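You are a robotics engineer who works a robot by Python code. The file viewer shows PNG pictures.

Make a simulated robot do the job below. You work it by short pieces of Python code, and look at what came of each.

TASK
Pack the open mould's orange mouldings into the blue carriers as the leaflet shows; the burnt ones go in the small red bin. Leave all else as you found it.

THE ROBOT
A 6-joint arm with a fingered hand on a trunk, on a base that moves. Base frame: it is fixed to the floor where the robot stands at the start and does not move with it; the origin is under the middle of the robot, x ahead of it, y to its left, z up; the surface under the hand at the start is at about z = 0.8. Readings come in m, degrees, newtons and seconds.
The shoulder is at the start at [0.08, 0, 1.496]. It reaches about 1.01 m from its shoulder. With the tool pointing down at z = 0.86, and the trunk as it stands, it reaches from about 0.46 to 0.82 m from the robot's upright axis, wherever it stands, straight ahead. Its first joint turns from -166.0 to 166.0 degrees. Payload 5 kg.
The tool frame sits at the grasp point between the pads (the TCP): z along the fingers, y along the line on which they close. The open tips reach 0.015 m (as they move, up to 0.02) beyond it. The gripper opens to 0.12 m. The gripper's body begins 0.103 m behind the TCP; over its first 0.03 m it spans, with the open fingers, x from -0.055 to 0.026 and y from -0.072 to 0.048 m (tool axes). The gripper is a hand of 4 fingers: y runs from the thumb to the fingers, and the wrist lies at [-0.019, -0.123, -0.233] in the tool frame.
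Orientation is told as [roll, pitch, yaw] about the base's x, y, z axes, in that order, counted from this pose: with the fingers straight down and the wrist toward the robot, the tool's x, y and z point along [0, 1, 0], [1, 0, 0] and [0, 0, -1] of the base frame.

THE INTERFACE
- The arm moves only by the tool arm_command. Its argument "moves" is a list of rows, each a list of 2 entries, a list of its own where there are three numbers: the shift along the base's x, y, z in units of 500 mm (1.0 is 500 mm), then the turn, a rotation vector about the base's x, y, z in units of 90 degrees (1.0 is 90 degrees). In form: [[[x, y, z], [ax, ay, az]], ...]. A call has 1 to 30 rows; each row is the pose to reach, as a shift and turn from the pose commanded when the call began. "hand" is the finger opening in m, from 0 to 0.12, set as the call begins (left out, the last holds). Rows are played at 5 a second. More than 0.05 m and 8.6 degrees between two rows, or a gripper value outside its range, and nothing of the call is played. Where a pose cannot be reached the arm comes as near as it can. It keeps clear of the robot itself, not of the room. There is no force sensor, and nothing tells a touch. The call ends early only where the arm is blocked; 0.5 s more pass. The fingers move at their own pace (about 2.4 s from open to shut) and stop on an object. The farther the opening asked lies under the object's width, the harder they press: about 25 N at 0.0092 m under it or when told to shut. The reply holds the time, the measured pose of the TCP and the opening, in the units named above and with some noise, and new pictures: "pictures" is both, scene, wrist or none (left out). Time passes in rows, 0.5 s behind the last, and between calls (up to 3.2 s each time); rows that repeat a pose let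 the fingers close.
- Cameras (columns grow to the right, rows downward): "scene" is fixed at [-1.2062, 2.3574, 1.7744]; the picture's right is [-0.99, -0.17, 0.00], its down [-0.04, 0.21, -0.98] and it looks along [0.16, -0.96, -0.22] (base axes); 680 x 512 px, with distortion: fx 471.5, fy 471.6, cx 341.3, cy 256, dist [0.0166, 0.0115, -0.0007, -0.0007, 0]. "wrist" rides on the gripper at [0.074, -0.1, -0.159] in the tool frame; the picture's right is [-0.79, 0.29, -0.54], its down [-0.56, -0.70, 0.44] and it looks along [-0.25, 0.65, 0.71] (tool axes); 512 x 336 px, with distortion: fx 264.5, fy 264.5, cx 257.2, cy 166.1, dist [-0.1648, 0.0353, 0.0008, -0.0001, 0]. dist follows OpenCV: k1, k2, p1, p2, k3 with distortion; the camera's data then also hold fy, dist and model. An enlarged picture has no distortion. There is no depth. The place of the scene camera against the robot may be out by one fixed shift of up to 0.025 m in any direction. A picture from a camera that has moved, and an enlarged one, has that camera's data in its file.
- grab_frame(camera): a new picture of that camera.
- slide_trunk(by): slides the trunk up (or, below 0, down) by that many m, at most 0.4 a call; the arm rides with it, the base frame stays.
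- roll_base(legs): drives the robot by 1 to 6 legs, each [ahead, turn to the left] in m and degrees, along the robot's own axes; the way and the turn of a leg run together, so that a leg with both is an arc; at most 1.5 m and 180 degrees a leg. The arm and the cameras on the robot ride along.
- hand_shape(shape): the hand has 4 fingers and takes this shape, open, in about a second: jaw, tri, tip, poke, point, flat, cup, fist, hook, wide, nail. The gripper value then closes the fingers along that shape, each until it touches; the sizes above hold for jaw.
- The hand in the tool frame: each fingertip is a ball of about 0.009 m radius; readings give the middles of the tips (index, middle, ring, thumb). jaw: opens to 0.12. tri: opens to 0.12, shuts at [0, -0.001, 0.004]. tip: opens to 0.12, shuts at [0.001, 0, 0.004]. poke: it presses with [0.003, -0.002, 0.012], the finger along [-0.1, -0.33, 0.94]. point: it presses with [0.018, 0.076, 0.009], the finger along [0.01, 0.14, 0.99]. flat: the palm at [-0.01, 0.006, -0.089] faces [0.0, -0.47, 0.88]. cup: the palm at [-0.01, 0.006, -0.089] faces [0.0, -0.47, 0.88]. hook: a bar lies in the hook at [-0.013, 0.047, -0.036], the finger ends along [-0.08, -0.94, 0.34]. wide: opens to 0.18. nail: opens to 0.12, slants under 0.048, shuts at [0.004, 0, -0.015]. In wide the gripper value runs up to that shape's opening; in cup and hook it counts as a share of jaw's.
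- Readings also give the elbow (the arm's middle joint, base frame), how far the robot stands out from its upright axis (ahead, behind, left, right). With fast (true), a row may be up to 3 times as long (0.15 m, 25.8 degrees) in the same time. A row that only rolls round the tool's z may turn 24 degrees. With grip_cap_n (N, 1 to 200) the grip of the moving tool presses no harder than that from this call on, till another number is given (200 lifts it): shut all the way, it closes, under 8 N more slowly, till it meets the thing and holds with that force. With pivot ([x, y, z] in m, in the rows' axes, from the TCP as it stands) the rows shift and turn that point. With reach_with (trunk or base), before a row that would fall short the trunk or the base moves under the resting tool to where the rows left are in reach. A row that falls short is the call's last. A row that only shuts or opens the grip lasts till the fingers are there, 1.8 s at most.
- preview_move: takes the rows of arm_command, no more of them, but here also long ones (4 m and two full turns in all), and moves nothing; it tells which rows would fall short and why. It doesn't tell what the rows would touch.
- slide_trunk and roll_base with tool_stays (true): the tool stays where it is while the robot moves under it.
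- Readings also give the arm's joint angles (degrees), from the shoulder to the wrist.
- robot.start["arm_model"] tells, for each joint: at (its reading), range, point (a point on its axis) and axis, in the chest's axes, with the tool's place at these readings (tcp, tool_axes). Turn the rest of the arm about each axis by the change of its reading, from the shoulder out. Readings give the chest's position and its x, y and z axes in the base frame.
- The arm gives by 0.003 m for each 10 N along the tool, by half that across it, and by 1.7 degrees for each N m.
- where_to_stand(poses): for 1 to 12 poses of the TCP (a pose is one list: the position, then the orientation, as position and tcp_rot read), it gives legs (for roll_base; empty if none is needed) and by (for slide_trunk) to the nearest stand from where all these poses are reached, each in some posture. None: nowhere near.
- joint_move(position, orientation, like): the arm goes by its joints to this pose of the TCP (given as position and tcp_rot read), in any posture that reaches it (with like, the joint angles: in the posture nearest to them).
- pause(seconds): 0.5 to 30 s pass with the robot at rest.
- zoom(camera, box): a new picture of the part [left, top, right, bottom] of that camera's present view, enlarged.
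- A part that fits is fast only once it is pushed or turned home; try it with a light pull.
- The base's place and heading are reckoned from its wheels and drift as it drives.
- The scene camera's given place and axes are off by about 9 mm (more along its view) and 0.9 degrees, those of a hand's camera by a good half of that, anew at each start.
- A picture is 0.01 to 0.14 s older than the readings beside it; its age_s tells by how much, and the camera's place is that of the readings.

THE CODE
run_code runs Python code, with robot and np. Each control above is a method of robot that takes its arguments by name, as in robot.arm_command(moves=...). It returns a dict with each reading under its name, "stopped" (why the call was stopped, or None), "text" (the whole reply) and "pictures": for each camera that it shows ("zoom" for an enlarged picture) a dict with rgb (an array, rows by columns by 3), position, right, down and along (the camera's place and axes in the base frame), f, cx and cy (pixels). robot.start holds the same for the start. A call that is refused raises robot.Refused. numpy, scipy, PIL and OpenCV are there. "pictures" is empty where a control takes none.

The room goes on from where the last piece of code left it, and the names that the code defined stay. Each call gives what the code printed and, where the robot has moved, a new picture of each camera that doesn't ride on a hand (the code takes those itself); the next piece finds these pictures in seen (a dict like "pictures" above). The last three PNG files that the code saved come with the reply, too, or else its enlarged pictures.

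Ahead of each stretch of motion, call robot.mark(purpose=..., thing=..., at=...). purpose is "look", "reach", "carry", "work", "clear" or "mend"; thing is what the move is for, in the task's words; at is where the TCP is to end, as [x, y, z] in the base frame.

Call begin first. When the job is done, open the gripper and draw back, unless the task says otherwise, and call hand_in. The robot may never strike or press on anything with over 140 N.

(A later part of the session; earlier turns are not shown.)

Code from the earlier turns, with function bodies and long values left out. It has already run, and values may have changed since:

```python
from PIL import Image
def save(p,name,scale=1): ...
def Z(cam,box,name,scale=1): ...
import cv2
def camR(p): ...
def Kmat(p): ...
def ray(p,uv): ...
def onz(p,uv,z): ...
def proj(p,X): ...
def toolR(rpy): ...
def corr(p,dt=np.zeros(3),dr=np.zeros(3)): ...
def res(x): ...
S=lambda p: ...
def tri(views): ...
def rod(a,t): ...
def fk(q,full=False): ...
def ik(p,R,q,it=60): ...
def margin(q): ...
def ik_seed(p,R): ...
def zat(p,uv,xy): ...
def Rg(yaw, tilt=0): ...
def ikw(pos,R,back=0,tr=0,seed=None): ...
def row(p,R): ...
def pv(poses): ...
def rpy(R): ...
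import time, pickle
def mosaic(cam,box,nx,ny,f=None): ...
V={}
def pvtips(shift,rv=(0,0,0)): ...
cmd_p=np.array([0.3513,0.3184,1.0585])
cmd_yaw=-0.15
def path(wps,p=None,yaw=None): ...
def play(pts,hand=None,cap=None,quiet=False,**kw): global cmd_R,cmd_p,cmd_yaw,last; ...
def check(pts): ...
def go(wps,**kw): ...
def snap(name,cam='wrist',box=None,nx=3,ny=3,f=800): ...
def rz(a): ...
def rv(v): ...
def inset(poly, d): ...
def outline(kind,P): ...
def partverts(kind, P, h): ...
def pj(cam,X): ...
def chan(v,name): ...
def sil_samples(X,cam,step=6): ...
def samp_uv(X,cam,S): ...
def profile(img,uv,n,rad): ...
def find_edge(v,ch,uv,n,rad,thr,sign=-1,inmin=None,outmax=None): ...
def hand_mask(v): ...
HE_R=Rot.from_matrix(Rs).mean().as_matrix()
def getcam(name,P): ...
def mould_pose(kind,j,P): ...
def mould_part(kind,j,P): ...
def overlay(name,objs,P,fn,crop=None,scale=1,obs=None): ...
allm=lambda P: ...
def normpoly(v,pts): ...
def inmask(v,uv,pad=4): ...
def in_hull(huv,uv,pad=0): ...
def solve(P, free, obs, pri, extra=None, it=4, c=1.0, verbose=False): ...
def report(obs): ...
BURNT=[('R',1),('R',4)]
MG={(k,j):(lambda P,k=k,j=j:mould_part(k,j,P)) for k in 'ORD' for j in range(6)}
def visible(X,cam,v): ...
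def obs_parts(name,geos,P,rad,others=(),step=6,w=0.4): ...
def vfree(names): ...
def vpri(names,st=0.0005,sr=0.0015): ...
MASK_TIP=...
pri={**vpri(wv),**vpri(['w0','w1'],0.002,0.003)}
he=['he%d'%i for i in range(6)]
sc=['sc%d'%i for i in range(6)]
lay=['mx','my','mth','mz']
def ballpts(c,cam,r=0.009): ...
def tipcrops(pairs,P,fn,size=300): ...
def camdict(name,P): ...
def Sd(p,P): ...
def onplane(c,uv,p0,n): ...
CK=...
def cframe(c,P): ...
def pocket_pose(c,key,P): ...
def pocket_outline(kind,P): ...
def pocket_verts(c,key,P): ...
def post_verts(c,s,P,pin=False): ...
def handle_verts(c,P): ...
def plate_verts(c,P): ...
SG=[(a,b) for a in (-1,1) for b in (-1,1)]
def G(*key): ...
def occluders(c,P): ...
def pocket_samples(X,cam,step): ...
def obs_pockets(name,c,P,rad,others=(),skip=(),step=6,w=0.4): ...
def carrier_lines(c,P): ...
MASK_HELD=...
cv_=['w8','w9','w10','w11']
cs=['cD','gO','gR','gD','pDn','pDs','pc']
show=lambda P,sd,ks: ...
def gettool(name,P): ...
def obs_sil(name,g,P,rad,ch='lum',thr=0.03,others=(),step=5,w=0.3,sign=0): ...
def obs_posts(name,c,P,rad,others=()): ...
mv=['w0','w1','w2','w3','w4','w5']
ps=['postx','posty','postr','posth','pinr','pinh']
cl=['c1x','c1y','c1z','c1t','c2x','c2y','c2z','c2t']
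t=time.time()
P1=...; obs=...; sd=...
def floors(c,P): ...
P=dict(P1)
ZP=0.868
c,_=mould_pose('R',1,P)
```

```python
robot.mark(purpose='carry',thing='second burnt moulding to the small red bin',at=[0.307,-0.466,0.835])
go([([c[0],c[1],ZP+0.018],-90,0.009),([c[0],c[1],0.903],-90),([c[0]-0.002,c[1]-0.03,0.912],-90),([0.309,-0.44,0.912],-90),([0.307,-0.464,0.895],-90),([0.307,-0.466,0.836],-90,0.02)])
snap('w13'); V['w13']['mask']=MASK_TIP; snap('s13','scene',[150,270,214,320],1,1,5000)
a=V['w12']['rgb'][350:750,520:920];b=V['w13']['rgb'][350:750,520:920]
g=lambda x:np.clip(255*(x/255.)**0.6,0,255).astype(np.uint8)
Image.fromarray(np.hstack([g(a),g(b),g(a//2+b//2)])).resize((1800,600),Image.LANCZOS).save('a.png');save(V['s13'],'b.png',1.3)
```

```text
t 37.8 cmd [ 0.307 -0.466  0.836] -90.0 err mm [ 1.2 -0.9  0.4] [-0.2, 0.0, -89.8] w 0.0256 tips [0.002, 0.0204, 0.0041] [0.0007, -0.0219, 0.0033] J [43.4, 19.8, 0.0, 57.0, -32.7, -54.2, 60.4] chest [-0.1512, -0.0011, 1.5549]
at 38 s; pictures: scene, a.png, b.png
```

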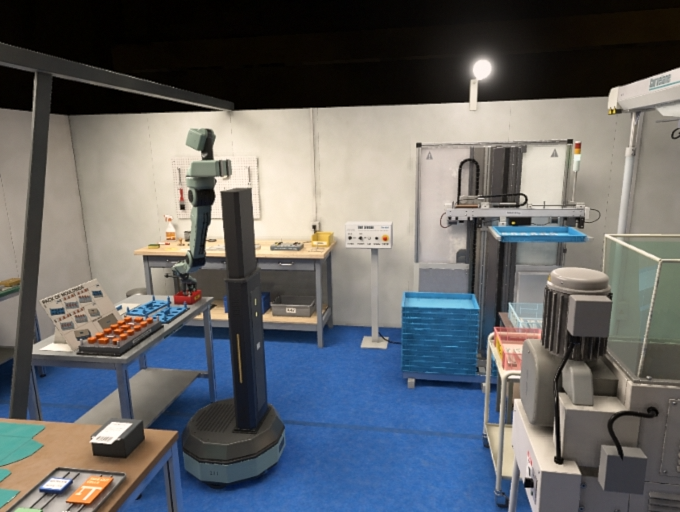

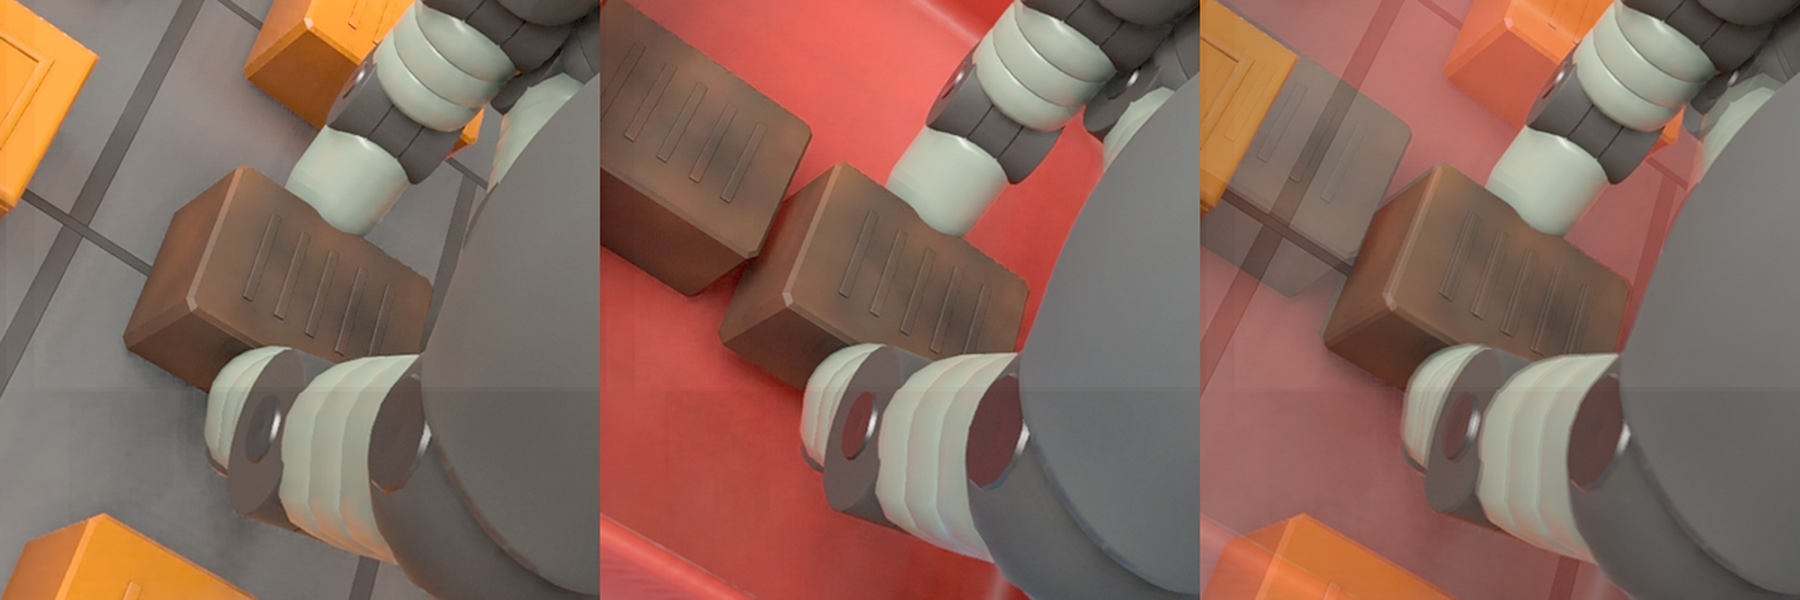

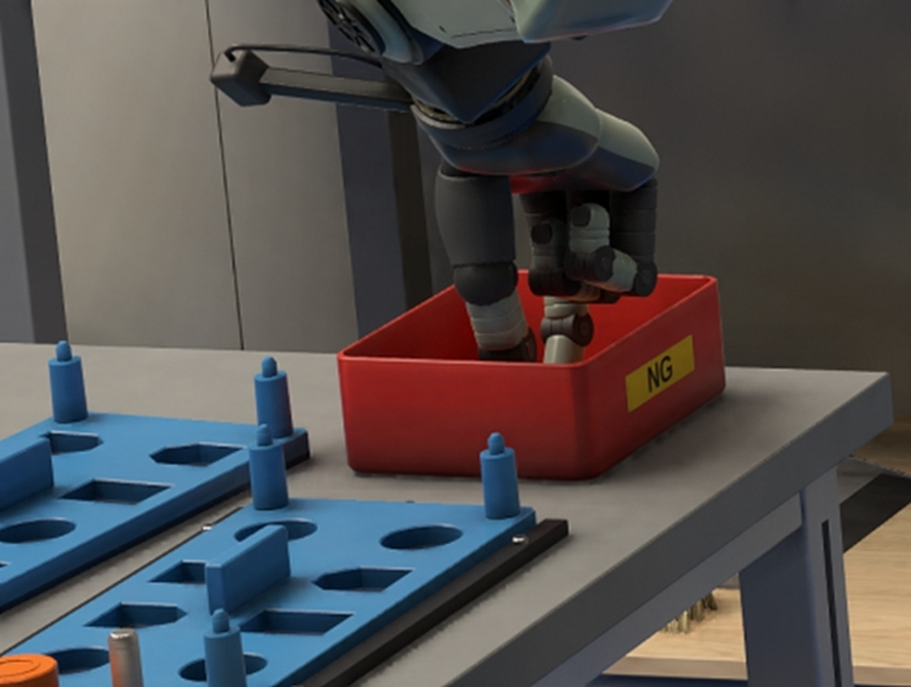

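```python
src4=r'''
def glide(p0,y0,p1,y1,zc):
    # eased horizontal travel from p0 to p1, cruising at height zc, turning on the way
    p0=np.array(p0,float);p1=np.array(p1,float);L=np.linalg.norm((p1-p0)[:2]);dy=abs(y1-y0)
    for n in range(2,30):
        v=np.ones(n); v[0]=v[-1]=0.5
        if n>5: v[1]=v[-2]=0.9
        s=np.cumsum(v)/v.sum(); t=np.arange(1,n+1)/n
        k=np.arange(1,n+1); a=np.clip(k/1.5,0,1); b=np.clip((n-k)/2.5,0,1)
        z=np.where(k<=n/2,p0[2]+(zc-p0[2])*a,p1[2]+(zc-p1[2])*b)
        pts=np.c_[p0[:2]+(p1-p0)[:2]*s[:,None],z]
        if np.linalg.norm(np.diff(np.r_[[p0],pts],axis=0),axis=1).max()<=0.0485 and dy/n<=8.5: break
    return [(p,y0+(y1-y0)*tt) for p,tt in zip(pts,t)]
def vert(xy,yaw,zs): return [(np.array([xy[0],xy[1],z]),yaw) for z in zs]
WID={'O':0.034,'R':0.028,'D':0.030}; OPEN={'O':0.046,'R':0.040,'D':0.040}
NAME={'O':'round orange moulding','R':'oblong orange moulding','D':'pointed orange moulding'}
INM={(k,j) for k in 'ORD' for j in range(6)}-set(BURNT); SEAT={}
def chunks(pts,**kw):
    # play rows, at most 30 a call
    while pts:
        n=len(pts) if len(pts)<=30 else len(pts)-8 if len(pts)-8<=30 else 30
        check(pts[:n]); r=play(pts[:n],**kw); pts=pts[n:]; kw={k:v for k,v in kw.items() if k not in('hand','cap')}
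    return r
def pick_xy(kind,j,yaw,gx=0.):
    c,_=mould_pose(kind,j,P); return (c+np.array([gx,0,0])+Rg(yaw)@np.array([-0.0008,0.0002,0]))[:2]
def reach_pts(kind,j,yaw,gx=0.,p=None,y=None):
    xy=pick_xy(kind,j,yaw,gx); p=cmd_p if p is None else p; y=cmd_yaw if y is None else y
    return glide(p,y,[xy[0],xy[1],0.897],yaw,max(0.905,p[2]))+vert(xy,yaw,[0.881,ZP+0.003,ZP])
def reach(kind,j,yaw,gx=0.):
    pts=reach_pts(kind,j,yaw,gx); robot.mark(purpose='reach',thing=NAME[kind],at=pts[-1][0].tolist())
    chunks(pts,hand=OPEN[kind])
def held_nominal(kind,j,p,yaw):
    c,t=mould_pose(kind,j,P); Rt=Rg(yaw)
    return dict(kind=kind,j=j,off=Rt.T@(c-p),R=Rt.T@rz(t))
def tcp_for(H,c,key,yaw,dz):
    o,R,_=pocket_pose(c,key,P); top=o+np.array([0,0,0.024+dz]); return top-Rg(yaw)@H['off']
def carry_pts(H,c,key,yaw,p,y):
    q=tcp_for(H,c,key,yaw,0.004); zt=max(0.897,q[2]+0.042); zc=max(0.907,zt+0.004)
    up=vert(p,y,[ZP+0.008,ZP+0.019,ZP+0.033])
    return up+glide(up[-1][0],y,[q[0],q[1],zt],yaw,zc)+vert(q,yaw,[(zt+q[2])/2+0.002,q[2]+0.006,q[2]])
def carry(kind,j,c,key,yaw):
    global H
    H=held_nominal(kind,j,cmd_p,cmd_yaw); H.update(c=c,key=key)
    play([(cmd_p.copy(),cmd_yaw)],hand=WID[kind]-0.013,cap=15,quiet=True)
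    w=last['width']; assert abs(w-WID[kind])<0.005,w
    robot.mark(purpose='carry',thing=NAME[kind]+' to its pocket in the blue carrier',at=tcp_for(H,c,key,yaw,-0.0075).tolist())
    chunks(carry_pts(H,c,key,yaw,cmd_p,cmd_yaw)); INM.discard((kind,j))
def held_pose(name,P):
    p,Rt=gettool(name,P); d=np.array([P.get('h_%d'%i,0.) for i in range(6)])
    return p+Rt@(H['off']+d[:3]),Rt@rv(d[3:])@H['R']
def seat_pose(c,key,P):
    o,R,kind=pocket_pose(c,key,P); n='s%s%d%d'%(c,key[0]+1,key[1]); d=np.array([P.get(n+'_%d'%i,0.) for i in range(6)])
    return o+[0,0,0.016]+d[:3],rv(d[3:])@R,kind,n
def seat_verts(c,key,P):
    o,R,kind,_=seat_pose(c,key,P); return partverts(kind,P,0.016)@R.T+o
def finger_mask(v):
    # thumb, index and palm of the pinch, as seen by the wrist camera
    return MASK_GRIP
def locate(name,P,hide=(),cs=('c1','c2'),verbose=True,extra_obs=None,extra_free=(),extra_pri={},rads=(7,4,2.5,2.5)):
    Q=dict(P); pr={**vpri([name],0.0008,0.002),**extra_pri}
    for rad in rads:
        oth=[seat_verts(c,k,Q) for c,k in SEAT]+[h(Q) for h in hide]+[mould_part(k,j,Q) for k,j in INM]
        obs=[]
        for c in cs:
            obs+=obs_pockets(name,c,Q,rad,others=oth,skip=[k for cc,k in SEAT if cc==c])
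            if rad<5: obs+=obs_posts(name,c,Q,rad,others=oth)
        if extra_obs: obs+=extra_obs(Q,rad)
        Q,sd=solve(Q,vfree([name])+list(extra_free),obs,pr,c=min(2,rad/3),it=2)
    return Q,sd,obs
CS=('c1','c2')
def measure(name,fn='a.png',h=0.024):
    global Q
    v=snap(name,box=[60,20,400,336]); v['mask']=MASK_GRIP; kind=H['kind']
    def g(P):
        o,R=held_pose(name,P); return partverts(kind,P,h)@R.T+o
    def ex(Q,rad):
        ob=obs_parts(name,{'held':g},Q,rad*1.5,step=3,w=0.35,others=[])
        return ob
    hp={'h_%d'%i:(0,s) for i,s in enumerate([0.0015,0.0015,0.0006,0.015,0.015,0.03])}
    Q,sd,obs=locate(name,P,hide=[g],cs=CS,extra_obs=ex,extra_free=list(hp),extra_pri=hp)
    o,R=held_pose(name,Q); bot=o-R[:,2]*0.024; po,pR,_=pocket_pose(H['c'],H['key'],Q)
    rel=pR.T@R; dyaw=np.degrees(np.arctan2(rel[1,0],rel[0,0])) if kind!='O' else 0.
    if kind=='R': dyaw=(dyaw+90)%180-90
    ho=[x for x in obs if x.get('key')=='held']; co=[x for x in obs if x.get('key')!='held']
    st=lambda L:(sum(len(x['r']) for x in L),round(float(np.median(np.abs(np.concatenate([x['r'] for x in L])))),2)) if L else None
    res=dict(d=bot-po,dyaw=dyaw,tilt=np.degrees(R[:2,2]),top=o-po,n=st(ho),nc=st(co))
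    print(name,'bottom-pocket mm',np.round(res['d']*1000,2),'yaw',round(dyaw,2),'tilt',np.round(res['tilt'],2),'fit',res['n'],res['nc'],'view',np.round([Q['%s_%d'%(name,i)]*1000 for i in range(6)],1),'held',np.round([Q['h_%d'%i]*1000 for i in range(6)],1))
    if fn:
        uv=pj(getcam(name,Q),o[None])[0]; cr=(max(0,int(uv[0]-560)),max(0,int(uv[1]-480)),int(uv[0]+240),int(uv[1]+330))
        overlay(name,[(g(Q),True)]+sum([carrier_lines(c,Q)[:-1] for c in CS],[]),Q,fn,crop=cr,scale=1.3,obs=np.concatenate([x['e'] for x in obs]))
    return res
'''
exec(src4)
MASK_GRIP=normpoly(V['w13'],[(708,505),(712,440),(745,410),(785,355),(835,290),(940,190),(990,135),(1080,125),(1600,215),(1600,1100),(1400,900),(1260,720),(1195,610),(930,780),(870,802),(780,775),(668,700),(648,635),(660,590),(690,572),(730,585),(795,580),(810,535),(830,490),(825,465),(800,470),(775,512),(745,512)])
PLAN1=[('O',0,-60,0,'c1',(-1,0),-100),('R',0,-90,0,'c1',(-1,1),-90),('D',0,-90,0,'c1',(-1,2),-90),('O',1,-50,0,'c1',(-1,3),-5),
       ('D',3,90,0,'c1',(1,1),-90),('R',2,-90,0,'c1',(1,2),-90),('O',2,-55,0,'c1',(1,0),-55),('O',3,-60,0,'c1',(1,3),-110)]
p,y=np.array([0.307,-0.46,0.9]),-90
lead=[(p,y)]
for kind,j,py,gx,c,key,qy in PLAN1:
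    a=reach_pts(kind,j,py,gx,p,y); Hn=held_nominal(kind,j,a[-1][0],py); b=carry_pts(Hn,c,key,qy,a[-1][0],py)
    e=tcp_for(Hn,c,key,qy,-0.0075)
    pts=a+b+[(e,qy)]
    qs=[ikw(pp,Rg(yy),0.1515,0.059) for pp,yy in pts]
    t=robot.preview_move(moves=[row(pp,Rg(yy)) for pp,yy in lead+pts[::-2][::-1]])['text']
    print(kind,j,len(a),len(b),e,'margin',round(min(margin(q) for q,_ in qs),1),'minJ2',round(min(q[1] for q,_ in qs),1),t.split('\n')[0][:200])
    p,y=e+[0,0,0.05],qy
```

```text
O 0 15 11 [ 0.2784 -0.1117  0.83  ] margin 14.7 minJ2 -11.8 every row is in reach
R 0 8 12 [ 0.2783 -0.1699  0.83  ] margin 9.6 minJ2 -6.5 every row is in reach
D 0 10 14 [ 0.2782 -0.2279  0.83  ] margin 14.0 minJ2 -5.1 every row is in reach
O 1 11 16 [ 0.2791 -0.2865  0.83  ] margin 23.8 minJ2 -20.1 would fall short: row 10, 11, 12, 13, 14, 15 (row 10: the arm would meet the robot's body; short by 0.075 m and 7.0 degrees; another posture of the arm reaches the last pose; with reach_with the robot
D 3 16 28 [ 0.3503 -0.17    0.83  ] margin 26.6 minJ2 -7.6 every row is in reach
R 2 11 16 [ 0.3502 -0.228   0.83  ] margin 5.0 minJ2 3.1 every row is in reach
O 2 13 13 [ 0.3507 -0.1124  0.83  ] margin 16.6 minJ2 -8.5 every row is in reach
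O 3 12 18 [ 0.3501 -0.2857  0.83  ] margin 9.6 minJ2 -7.4 every row is in reach
at 38 s; pictures: scene
```

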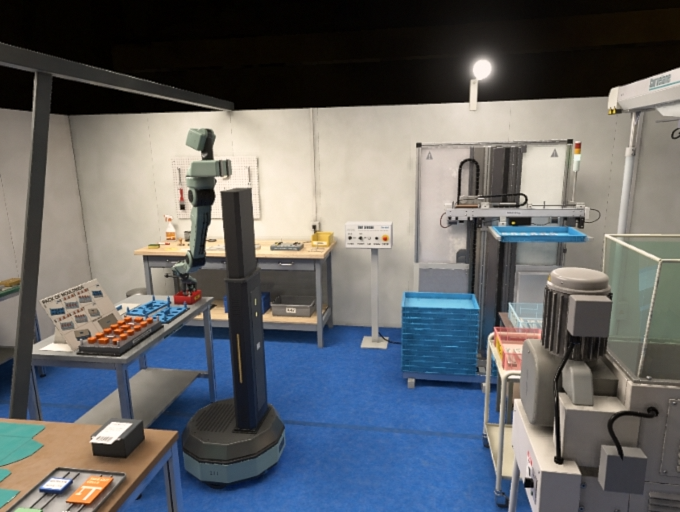

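```python
robot.mark(purpose='clear',thing='burnt moulding in the red bin',at=[0.307,-0.464,0.897])
pts=[(cmd_p.copy(),-90)]+vert(cmd_p,-90,[0.85,0.875,0.897]); check(pts); play(pts,hand=0.040)
reach('O',0,-60)
snap('w14'); V['w14']['mask']=MASK_TIP
overlay('w14',[(mould_part(k,j,P),True) for k,j in INM],P,'c.png',crop=(300,150,1100,900))
```

```text
t 40.1 cmd [ 0.307 -0.466  0.897] -90 err mm [-0.1 -0.1  0.6] [-0.1, -0.1, -89.8] w 0.041 tips [0.0004, 0.0284, 0.0052] [0.0004, -0.0298, 0.0036] J [43.5, 17.2, 0.0, 71.4, -29.1, -64.3, 53.4] chest [-0.1514, -0.0009, 1.5548]
t 43.4 cmd [0.2822 0.0376 0.868 ] -60 err mm [-0.8  0.2  0.2] [-0.3, -0.1, -60.0] w 0.0463 tips [0.0002, 0.0321, 0.0042] [0.0, -0.0335, 0.0029] J [-26.4, -9.8, 0.0, 98.6, -37.1, -87.1, 87.6] chest [-0.1515, -0.0006, 1.5549]
at 43 s; pictures: scene, c.png
```

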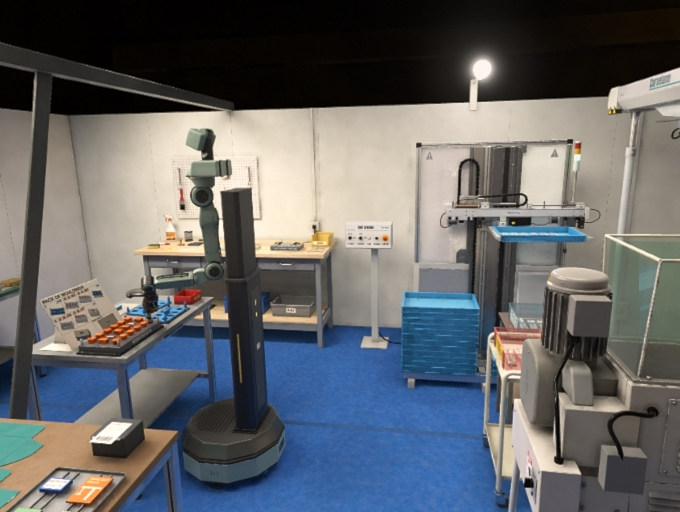

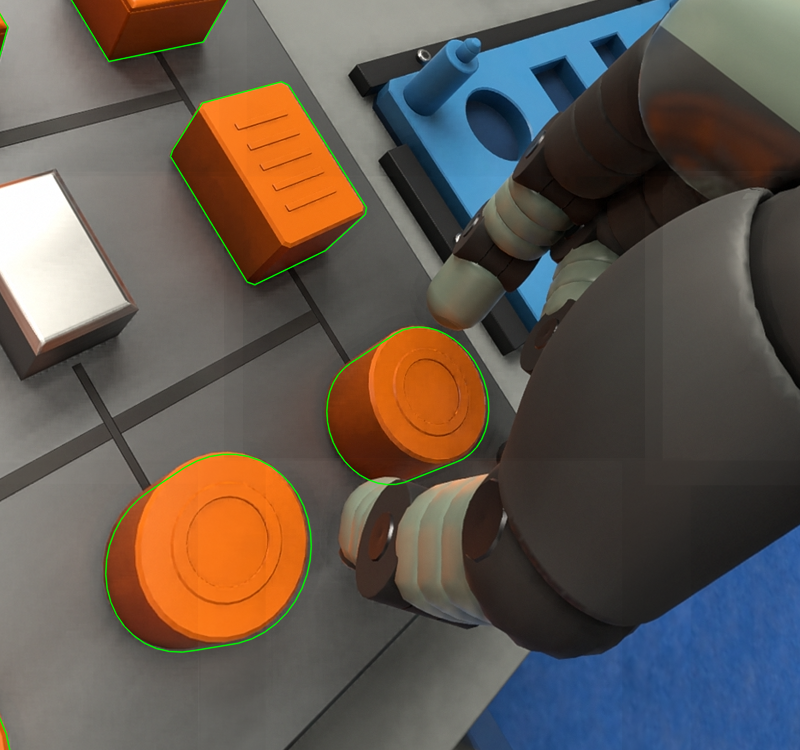

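```python
carry('O',0,'c1',(-1,0),-100)
res=measure('p1')
snap('sp1','scene',[135,300,185,338],1,1,6000); save(V['sp1'],'b.png',1.6)
```

```text
t 47.4 cmd [ 0.2784 -0.1117  0.8415] -100 err mm [-0.   0.6  0.7] [0.0, 0.2, -100.0] w 0.0297 tips [0.001, 0.0239, 0.0047] [0.0013, -0.0252, 0.0037] J [-2.3, -2.9, 0.0, 87.4, -35.9, -92.8, 103.3] chest [-0.1517, -0.0007, 1.5549]
p1 bottom-pocket mm [2.29 0.59 3.81] yaw 0.0 tilt [-0.4 -0.1] fit (57, 0.16) (742, 0.22) view [-0.1  0.9 -0.  -0.   1.5 -1. ] held [ 2.2 -0.1  0.2  0.1  3.8  0.4]
at 47 s; pictures: scene, a.png, b.png
```

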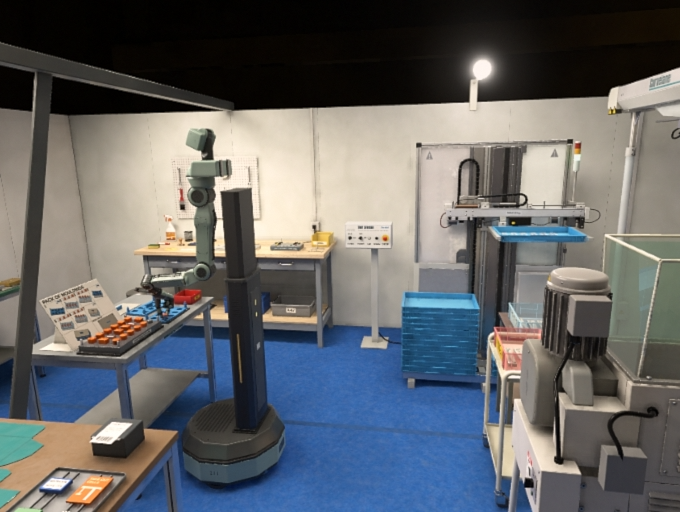

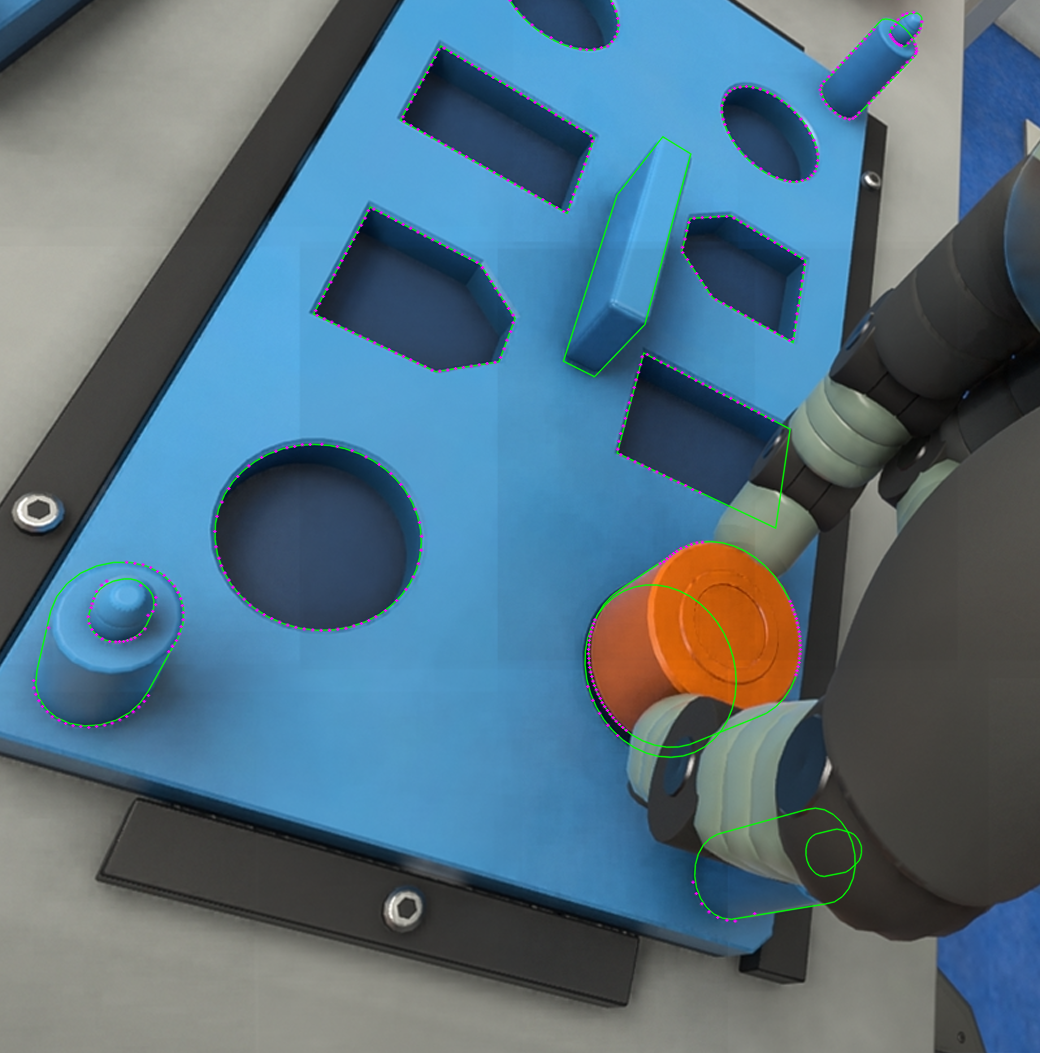

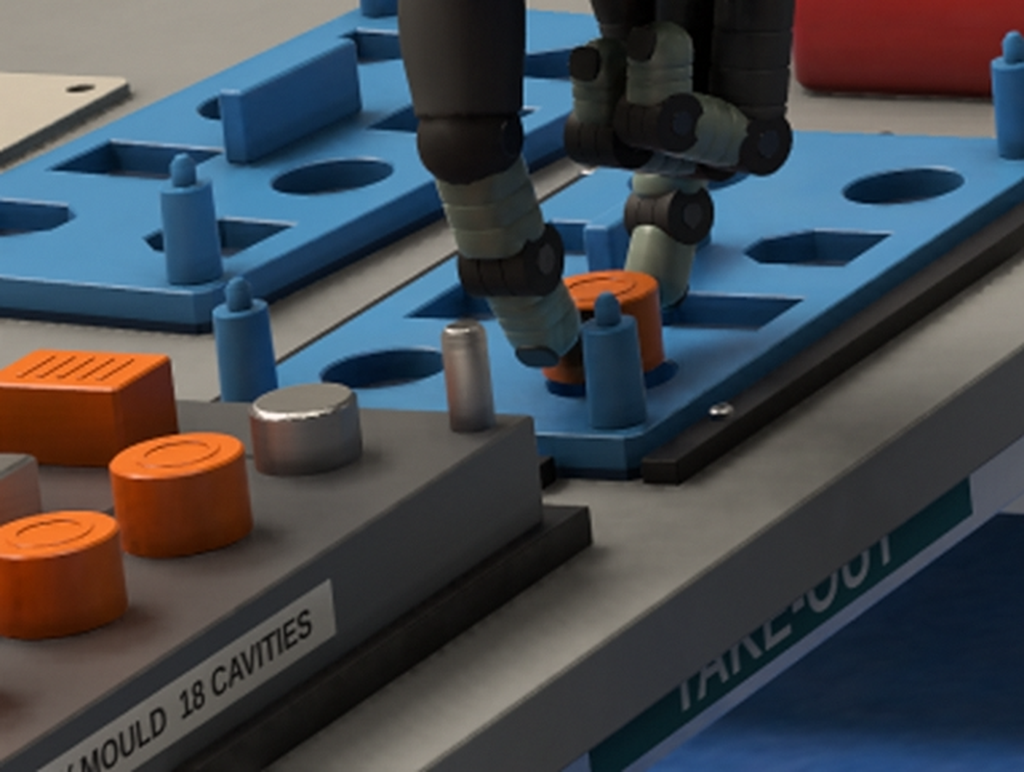

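```python
def insert(res,depth=0.0073):
    p=cmd_p-np.array([res['d'][0],res['d'][1],0]); y=cmd_yaw-res['dyaw']; z0=cmd_p[2]-res['d'][2]
    pts=vert(p,y,[z0+0.0025,z0+0.0003,z0-0.0035,z0-depth]); check(pts); play(pts)
def release(extra=0.007):
    kind=H['kind']; top=max(0.897,cmd_p[2]+0.052)
    robot.mark(purpose='clear',thing=NAME[kind]+' in its pocket',at=[cmd_p[0],cmd_p[1],top])
    z=cmd_p[2]; pts=[(cmd_p.copy(),cmd_yaw)]+vert(cmd_p,cmd_yaw,[z+0.008,z+0.028,top]); check(pts); play(pts,hand=WID[kind]+extra)
    SEAT[(H['c'],H['key'])]=(kind,H['j'])
insert(res)
res2=measure('p1b',h=0.017)
snap('sp1b','scene',[135,300,185,338],1,1,6000); save(V['sp1b'],'b.png',1.6)
```

```text
t 48.6 cmd [ 0.2761 -0.1123  0.8304] -100.0 err mm [0.7 0.5 0.1] [0.1, 0.2, -100.0] w 0.0309 tips [0.001, 0.0239, 0.0047] [0.0013, -0.0252, 0.0037] J [-2.2, -2.9, 0.0, 85.5, -35.9, -91.2, 104.3] chest [-0.1514, -0.0007, 1.5549]
p1b bottom-pocket mm [ 0.59  1.23 -7.07] yaw 0.0 tilt [-0.25 -0.17] fit (52, 1.14) (699, 0.21) view [ 0.1  1.1  0.1 -1.1 -0.3 -0.5] held [ 2.5 -1.2  0.1  0.2  1.1  0.4]
at 49 s; pictures: scene, a.png, b.png
```

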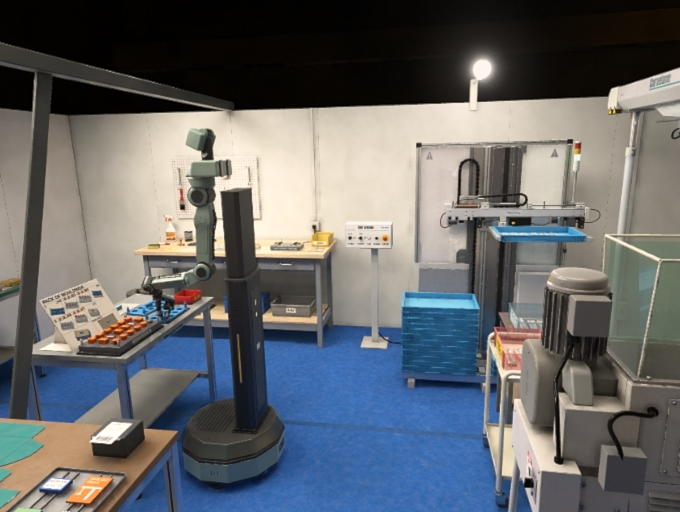

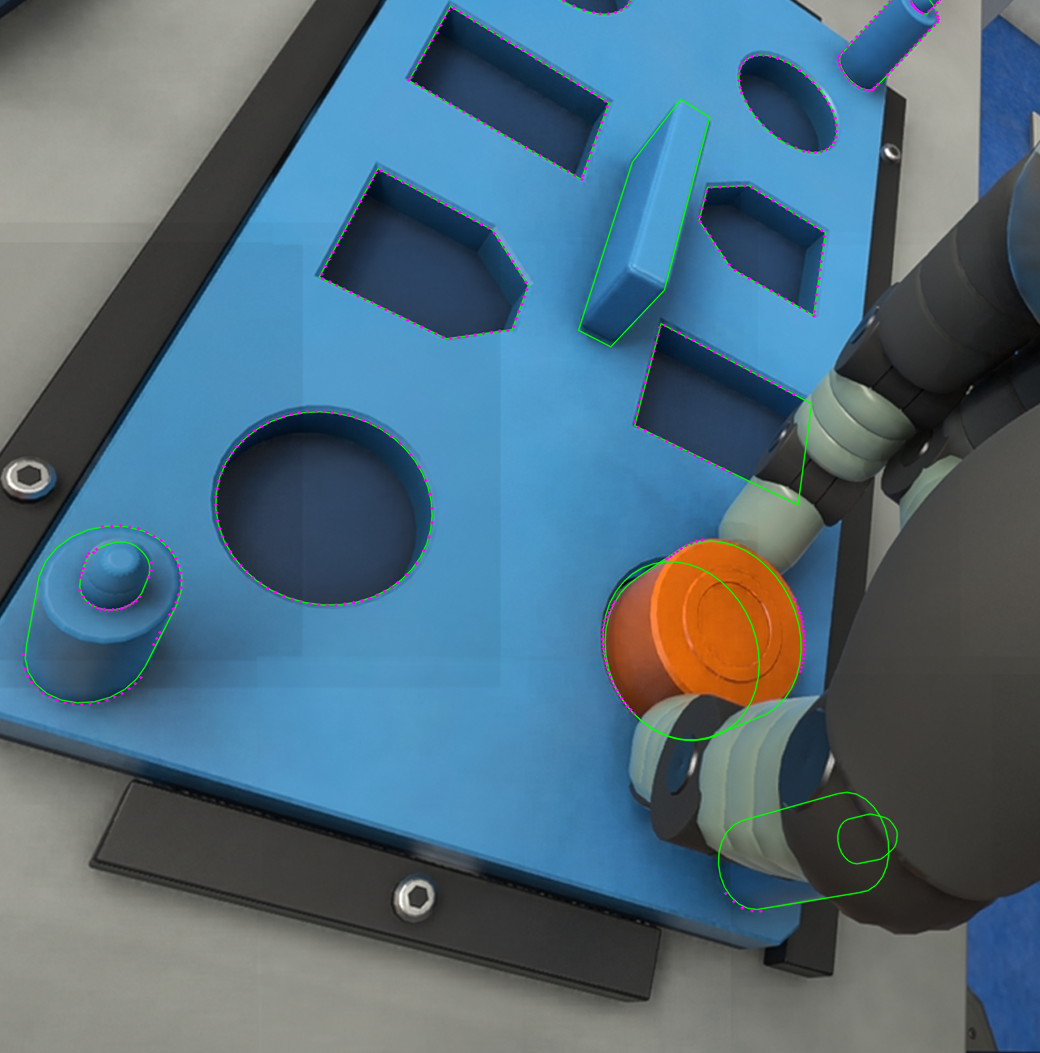

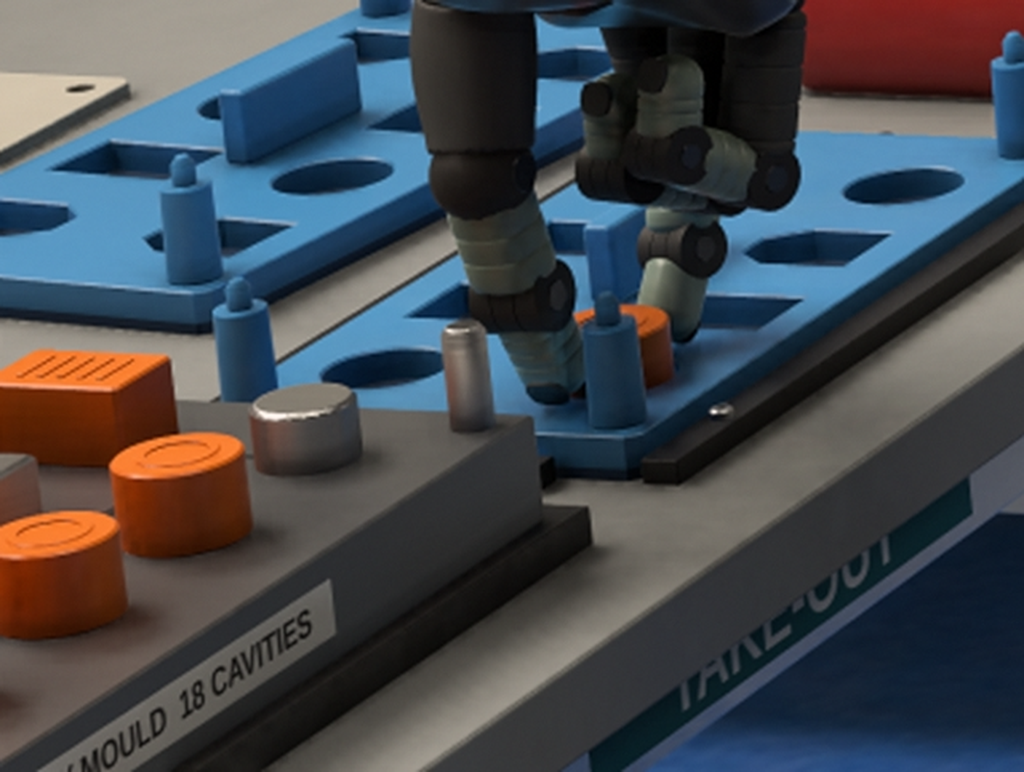

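```python
src5=r'''
def slip(a,b):
    # shift of the held part's top between two wrist pictures, in px
    va,vb=V[a],V[b]; o,R=held_pose(a,Q); uv=pj(getcam(a,Q),(o-R[:,2]*0.001)[None])[0].astype(int)
    A=chan(va,'or');B=chan(vb,'or'); x,y=uv; r=75
    m=(A[y-r:y+r,x-r-20:x+r]>0.3).astype(np.uint8)
    yy,xx=np.mgrid[y-r:y+r,x-r-20:x+r]
    top=in_hull(pj(getcam(a,Q),partverts(H['kind'],P,0.003)@R.T+o),np.c_[xx.ravel(),yy.ravel()],5).reshape(m.shape)
    t=cv2.matchTemplate(np.clip(B[y-r-15:y+r+15,x-r-35:x+r+15],0.15,0.45),np.clip(A[y-r:y+r,x-r-20:x+r],0.15,0.45),cv2.TM_SQDIFF,mask=top.astype(np.float32))
    k=np.unravel_index(t.argmin(),t.shape); return np.array([k[1]-15,k[0]-15])
def verify(name,fn='a.png',keys=None):
    v=snap(name,box=[20,0,400,336]); v['mask']=MASK_TIP
    Q,sd,obs=locate(name,P,cs=CS)
    cam=getcam(name,Q); out={}
    keys=list(SEAT) if keys is None else keys
    geos={ck:(lambda P,ck=ck:seat_verts(*ck,P)) for ck in SEAT}; allo=[]
    occ=sum([occluders(c,Q) for c in CS],[])
    for ck in keys:
        n=seat_pose(*ck,Q)[3]; pr={n+'_%d'%i:(0,s) for i,s in enumerate([0.0005,0.0005,0.003,0.01,0.01,0.02])}; ob=[]
        for rad in (10,5,3):
            ob=[o for o in obs_parts(name,geos,Q,rad,step=3,others=[X for X in occ if np.linalg.norm(X.mean(0)-cam[0])<np.linalg.norm(geos[ck](Q).mean(0)-cam[0])]) if o['key']==ck]
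            if not ob: break
            o=ob[0]; nv=len(geos[ck](Q))//3; m=~((o['S'][0]>=2*nv)&(o['S'][1]>=2*nv))
            o['S']=tuple(s[m] for s in o['S']);o['e']=o['e'][m]
            if m.sum()<8: ob=[];break
            Q,_=solve(Q,list(pr),ob,pr,c=rad/3,it=2)
        if ob:
            out[ck]=np.array([Q[k] for k in pr]); allo+=ob
            print('  seat',ck,SEAT[ck][0],'mm',np.round(out[ck][:3]*1000,1),'deg',np.round(np.degrees(out[ck][3:]),1),'n',len(ob[0]['r']),round(float(np.median(np.abs(ob[0]['r']))),2))
    print(name,'view',np.round([Q['%s_%d'%(name,i)]*1000 for i in range(6)],1),'n',sum(len(o['r']) for o in obs),round(float(np.median(np.abs(np.concatenate([o['r'] for o in obs])))),2))
    if fn: overlay(name,[(seat_verts(*ck,{**Q,**{seat_pose(*ck,Q)[3]+'_%d'%i:0. for i in range(6)}}),True) for ck in SEAT],Q,fn,crop=(150,200,1150,1150))
    return out
'''
exec(src5)
Qs=Q
release()
o=verify('v1')
snap('sv1','scene',[135,300,185,338],1,1,6000); save(V['sv1'],'b.png',1.6)
```

```text
t 50.7 cmd [ 0.2761 -0.1123  0.897 ] -100.0 err mm [-0.1  0.3 -0.7] [0.3, 0.3, -100.0] w 0.0415 tips [0.0008, 0.0298, 0.0047] [0.0, -0.0308, 0.0038] J [-2.1, -4.4, 0.0, 98.3, -36.5, -100.1, 97.5] chest [-0.1509, -0.0013, 1.5547]
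  seat ('c1', (-1, 0)) O mm [-0.2  0.3 -0.8] deg [ 0.  0. -0.] n 49 0.26
v1 view [ 0.   0.4 -0.3 -0.1 -1.6 -0.1] n 1060 0.23
at 51 s; pictures: scene, a.png, b.png
```

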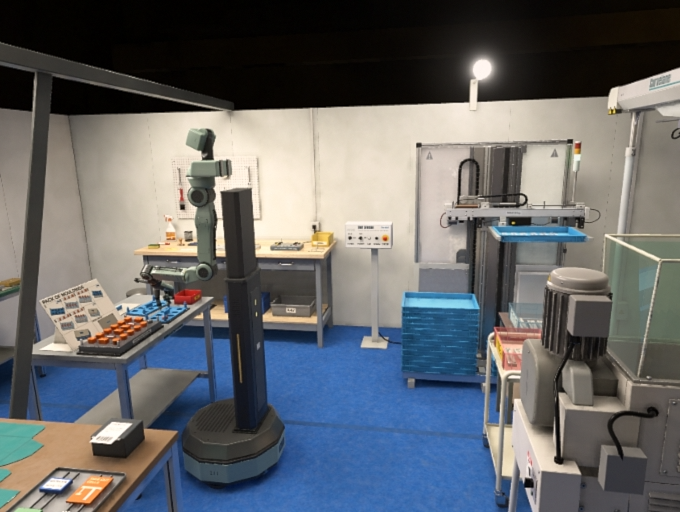

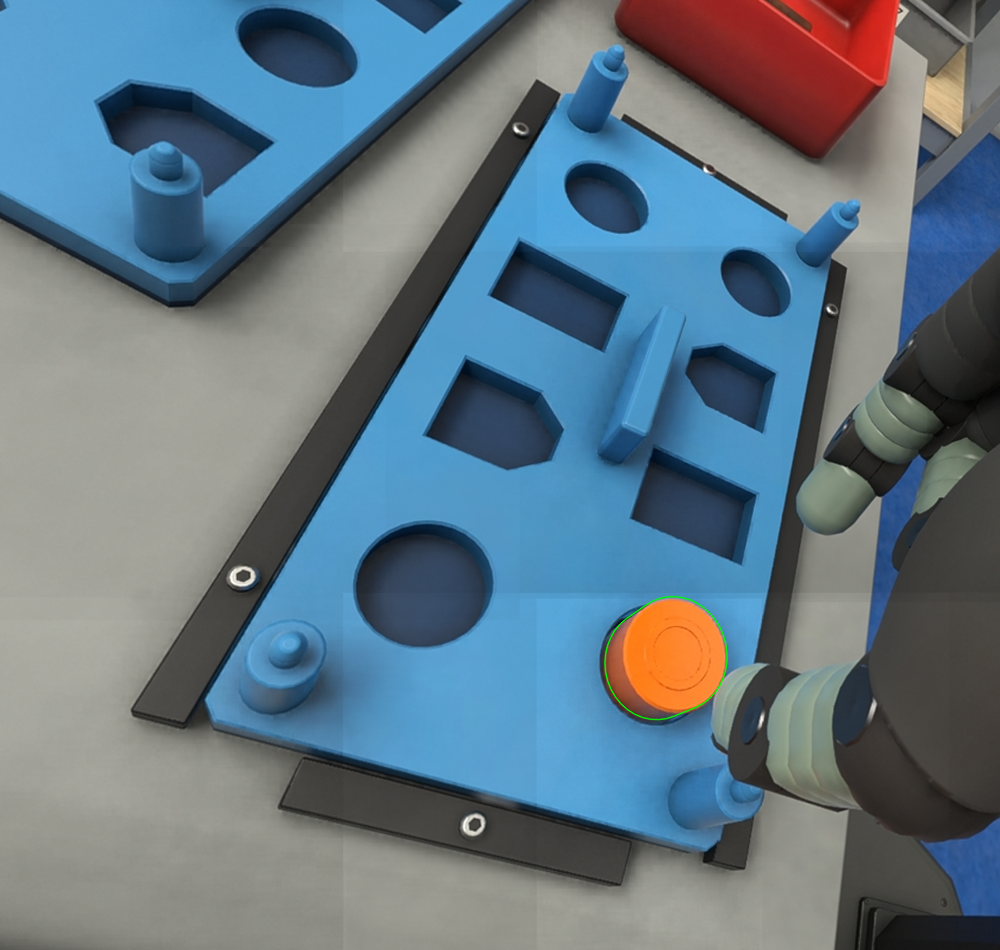

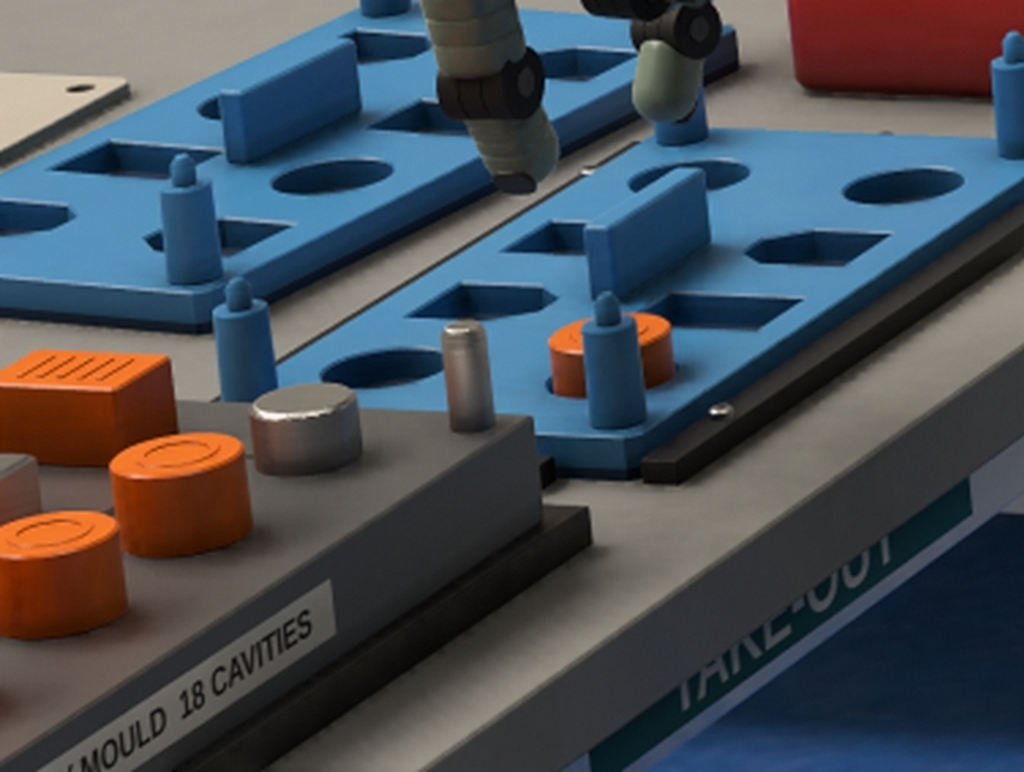

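```python
def reach(kind,j,yaw,gx=0.):
    pts=reach_pts(kind,j,yaw,gx); robot.mark(purpose='reach',thing=NAME[kind],at=pts[-1][0].tolist())
    now=last['width']
    chunks(pts,**({} if abs(now-OPEN[kind])<0.0028 else dict(hand=OPEN[kind])))
reach('R',0,-90)
carry('R',0,'c1',(-1,1),-90)
res=measure('p2')
```

```text
t 52.6 cmd [0.35   0.0379 0.868 ] -90 err mm [-0.4 -0.4  0.5] [-0.2, -0.1, -90.3] w 0.0415 tips [0.0008, 0.0298, 0.0047] [0.0, -0.0308, 0.0038] J [-22.0, 8.2, 0.0, 78.9, -34.6, -100.8, 109.6] chest [-0.1504, -0.0011, 1.5548]
t 56.7 cmd [ 0.2783 -0.1699  0.8415] -90 err mm [ 0.2  0.2 -0.2] [-0.2, -0.1, -90.3] w 0.0243 tips [0.0016, 0.0199, 0.0051] [0.0, -0.0204, 0.0025] J [7.9, -5.5, 0.0, 89.9, -37.2, -81.0, 87.1] chest [-0.1508, -0.0014, 1.5548]
p2 bottom-pocket mm [ 0.07 -0.3   3.81] yaw 0.26 tilt [0.19 0.  ] fit (31, 0.19) (839, 0.19) view [-0.6 -0.  -0.2 -0.2  0.3  0.1] held [ 0.7  0.3  0.  -0.2 -1.3 -9. ]
at 57 s; pictures: scene, a.png
```

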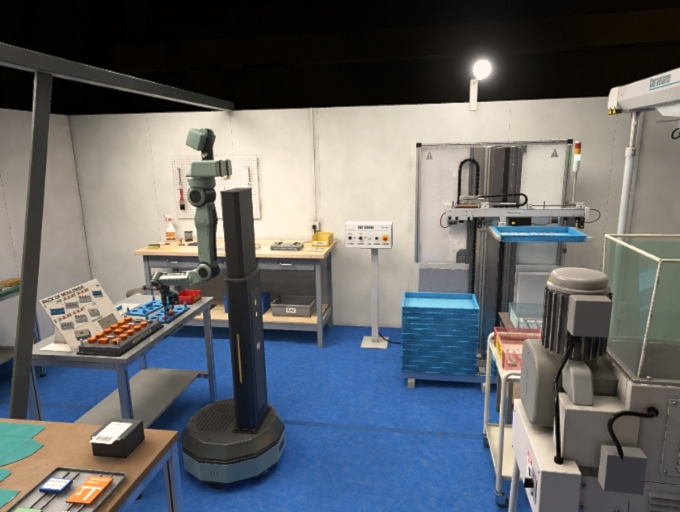

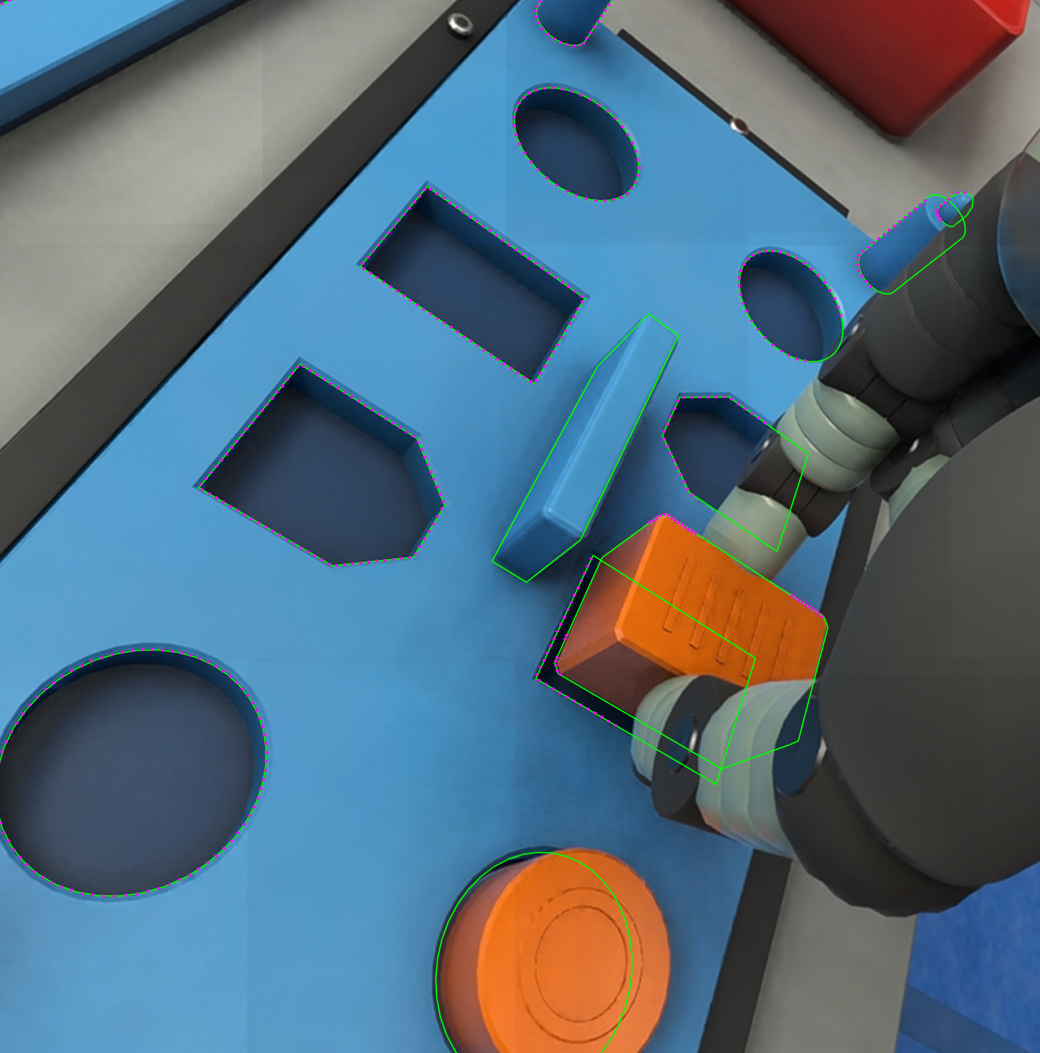

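```python
src6=r'''
def obs_held(name,g,P,rad,others=()):
    v=V[name];cam=getcam(name,P);X=g(P);S=sil_samples(X,cam,3);uv,n=samp_uv(X,cam,S)
    e,ok=find_edge(v,'or',uv,n,rad,0.035,-1,inmin=0.06,outmax=0.15)
    ok&=~inmask(v,e)
    for Xo in others:
        if visible(Xo,cam,v): ok&=~in_hull(pj(cam,Xo),uv,3)
    return [dict(view=name,geo=g,S=tuple(s[ok] for s in S),e=e[ok],w=0.35,key='held')] if ok.sum()>2 else []
def measure(name,fn='a.png',h=0.024,new=True):
    global Q
    if new: snap(name,box=[60,20,400,336])
    v=V[name]; v['mask']=MASK_GRIP; kind=H['kind']
    def g(P):
        o,R=held_pose(name,P); return partverts(kind,P,h)@R.T+o
    ex=lambda Q,rad: obs_held(name,g,Q,rad*1.7,others=[seat_verts(*ck,Q) for ck in SEAT])
    hp={'h_%d'%i:(0,s) for i,s in enumerate([0.002,0.002,0.0006,0.02,0.03,0.03])}
    Q,sd,obs=locate(name,P,hide=[g],cs=CS,extra_obs=ex,extra_free=list(hp),extra_pri=hp,rads=(8,5,3,2.5))
    o,R=held_pose(name,Q); bot=o-R[:,2]*0.024; po,pR,_=pocket_pose(H['c'],H['key'],Q)
    rel=pR.T@R; dyaw=np.degrees(np.arctan2(rel[1,0],rel[0,0])) if kind!='O' else 0.
    if kind=='R': dyaw=(dyaw+90)%180-90
    ho=[x for x in obs if x.get('key')=='held']; co=[x for x in obs if x.get('key')!='held']
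    st=lambda L:(sum(len(x['r']) for x in L),round(float(np.median(np.abs(np.concatenate([x['r'] for x in L])))),2)) if L else (0,9)
    res=dict(d=bot-po,dyaw=dyaw,tilt=np.degrees(R[:2,2]),top=o-po,n=st(ho),nc=st(co),name=name)
    print(name,'bottom-pocket mm',np.round(res['d']*1000,2),'yaw',round(dyaw,2),'tilt',np.round(res['tilt'],2),'fit',res['n'],res['nc'],'view',np.round([Q['%s_%d'%(name,i)]*1000 for i in range(6)],1),'held',np.round([Q['h_%d'%i]*1000 for i in range(6)],1))
    if fn:
        uv=pj(getcam(name,Q),o[None])[0]; cr=(max(0,int(uv[0]-400)),max(0,int(uv[1]-330)),int(uv[0]+200),int(uv[1]+250))
        overlay(name,[(g(Q),True)]+sum([[l for i,l in enumerate(carrier_lines(c,Q)[:-1]) if i>=8 or (c,list(CK[1])[i]) not in SEAT] for c in CS],[]),Q,fn,crop=cr,scale=1.5,obs=np.concatenate([x['e'] for x in obs]))
    res['good']=res['n'][0]>=45 and res['n'][1]<0.5 and res['nc'][0]>100 and res['nc'][1]<0.45 and np.abs(res['d'][:2]).max()<0.003 and abs(res['d'][2]-0.004)<0.0015 and abs(dyaw)<3 and np.abs(res['tilt']).max()<2
    return res
'''
exec(src6)
res=measure('p2',new=False);print(res['good'])
```

```text
p2 bottom-pocket mm [ 0.25 -0.38  3.77] yaw 0.55 tilt [-0.15  0.09] fit (90, 0.17) (839, 0.19) view [-0.6 -0.  -0.2 -0.2  0.3  0.1] held [  0.8   0.3   0.1  -1.7   4.7 -14. ]
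True
at 57 s; pictures: a.png
```

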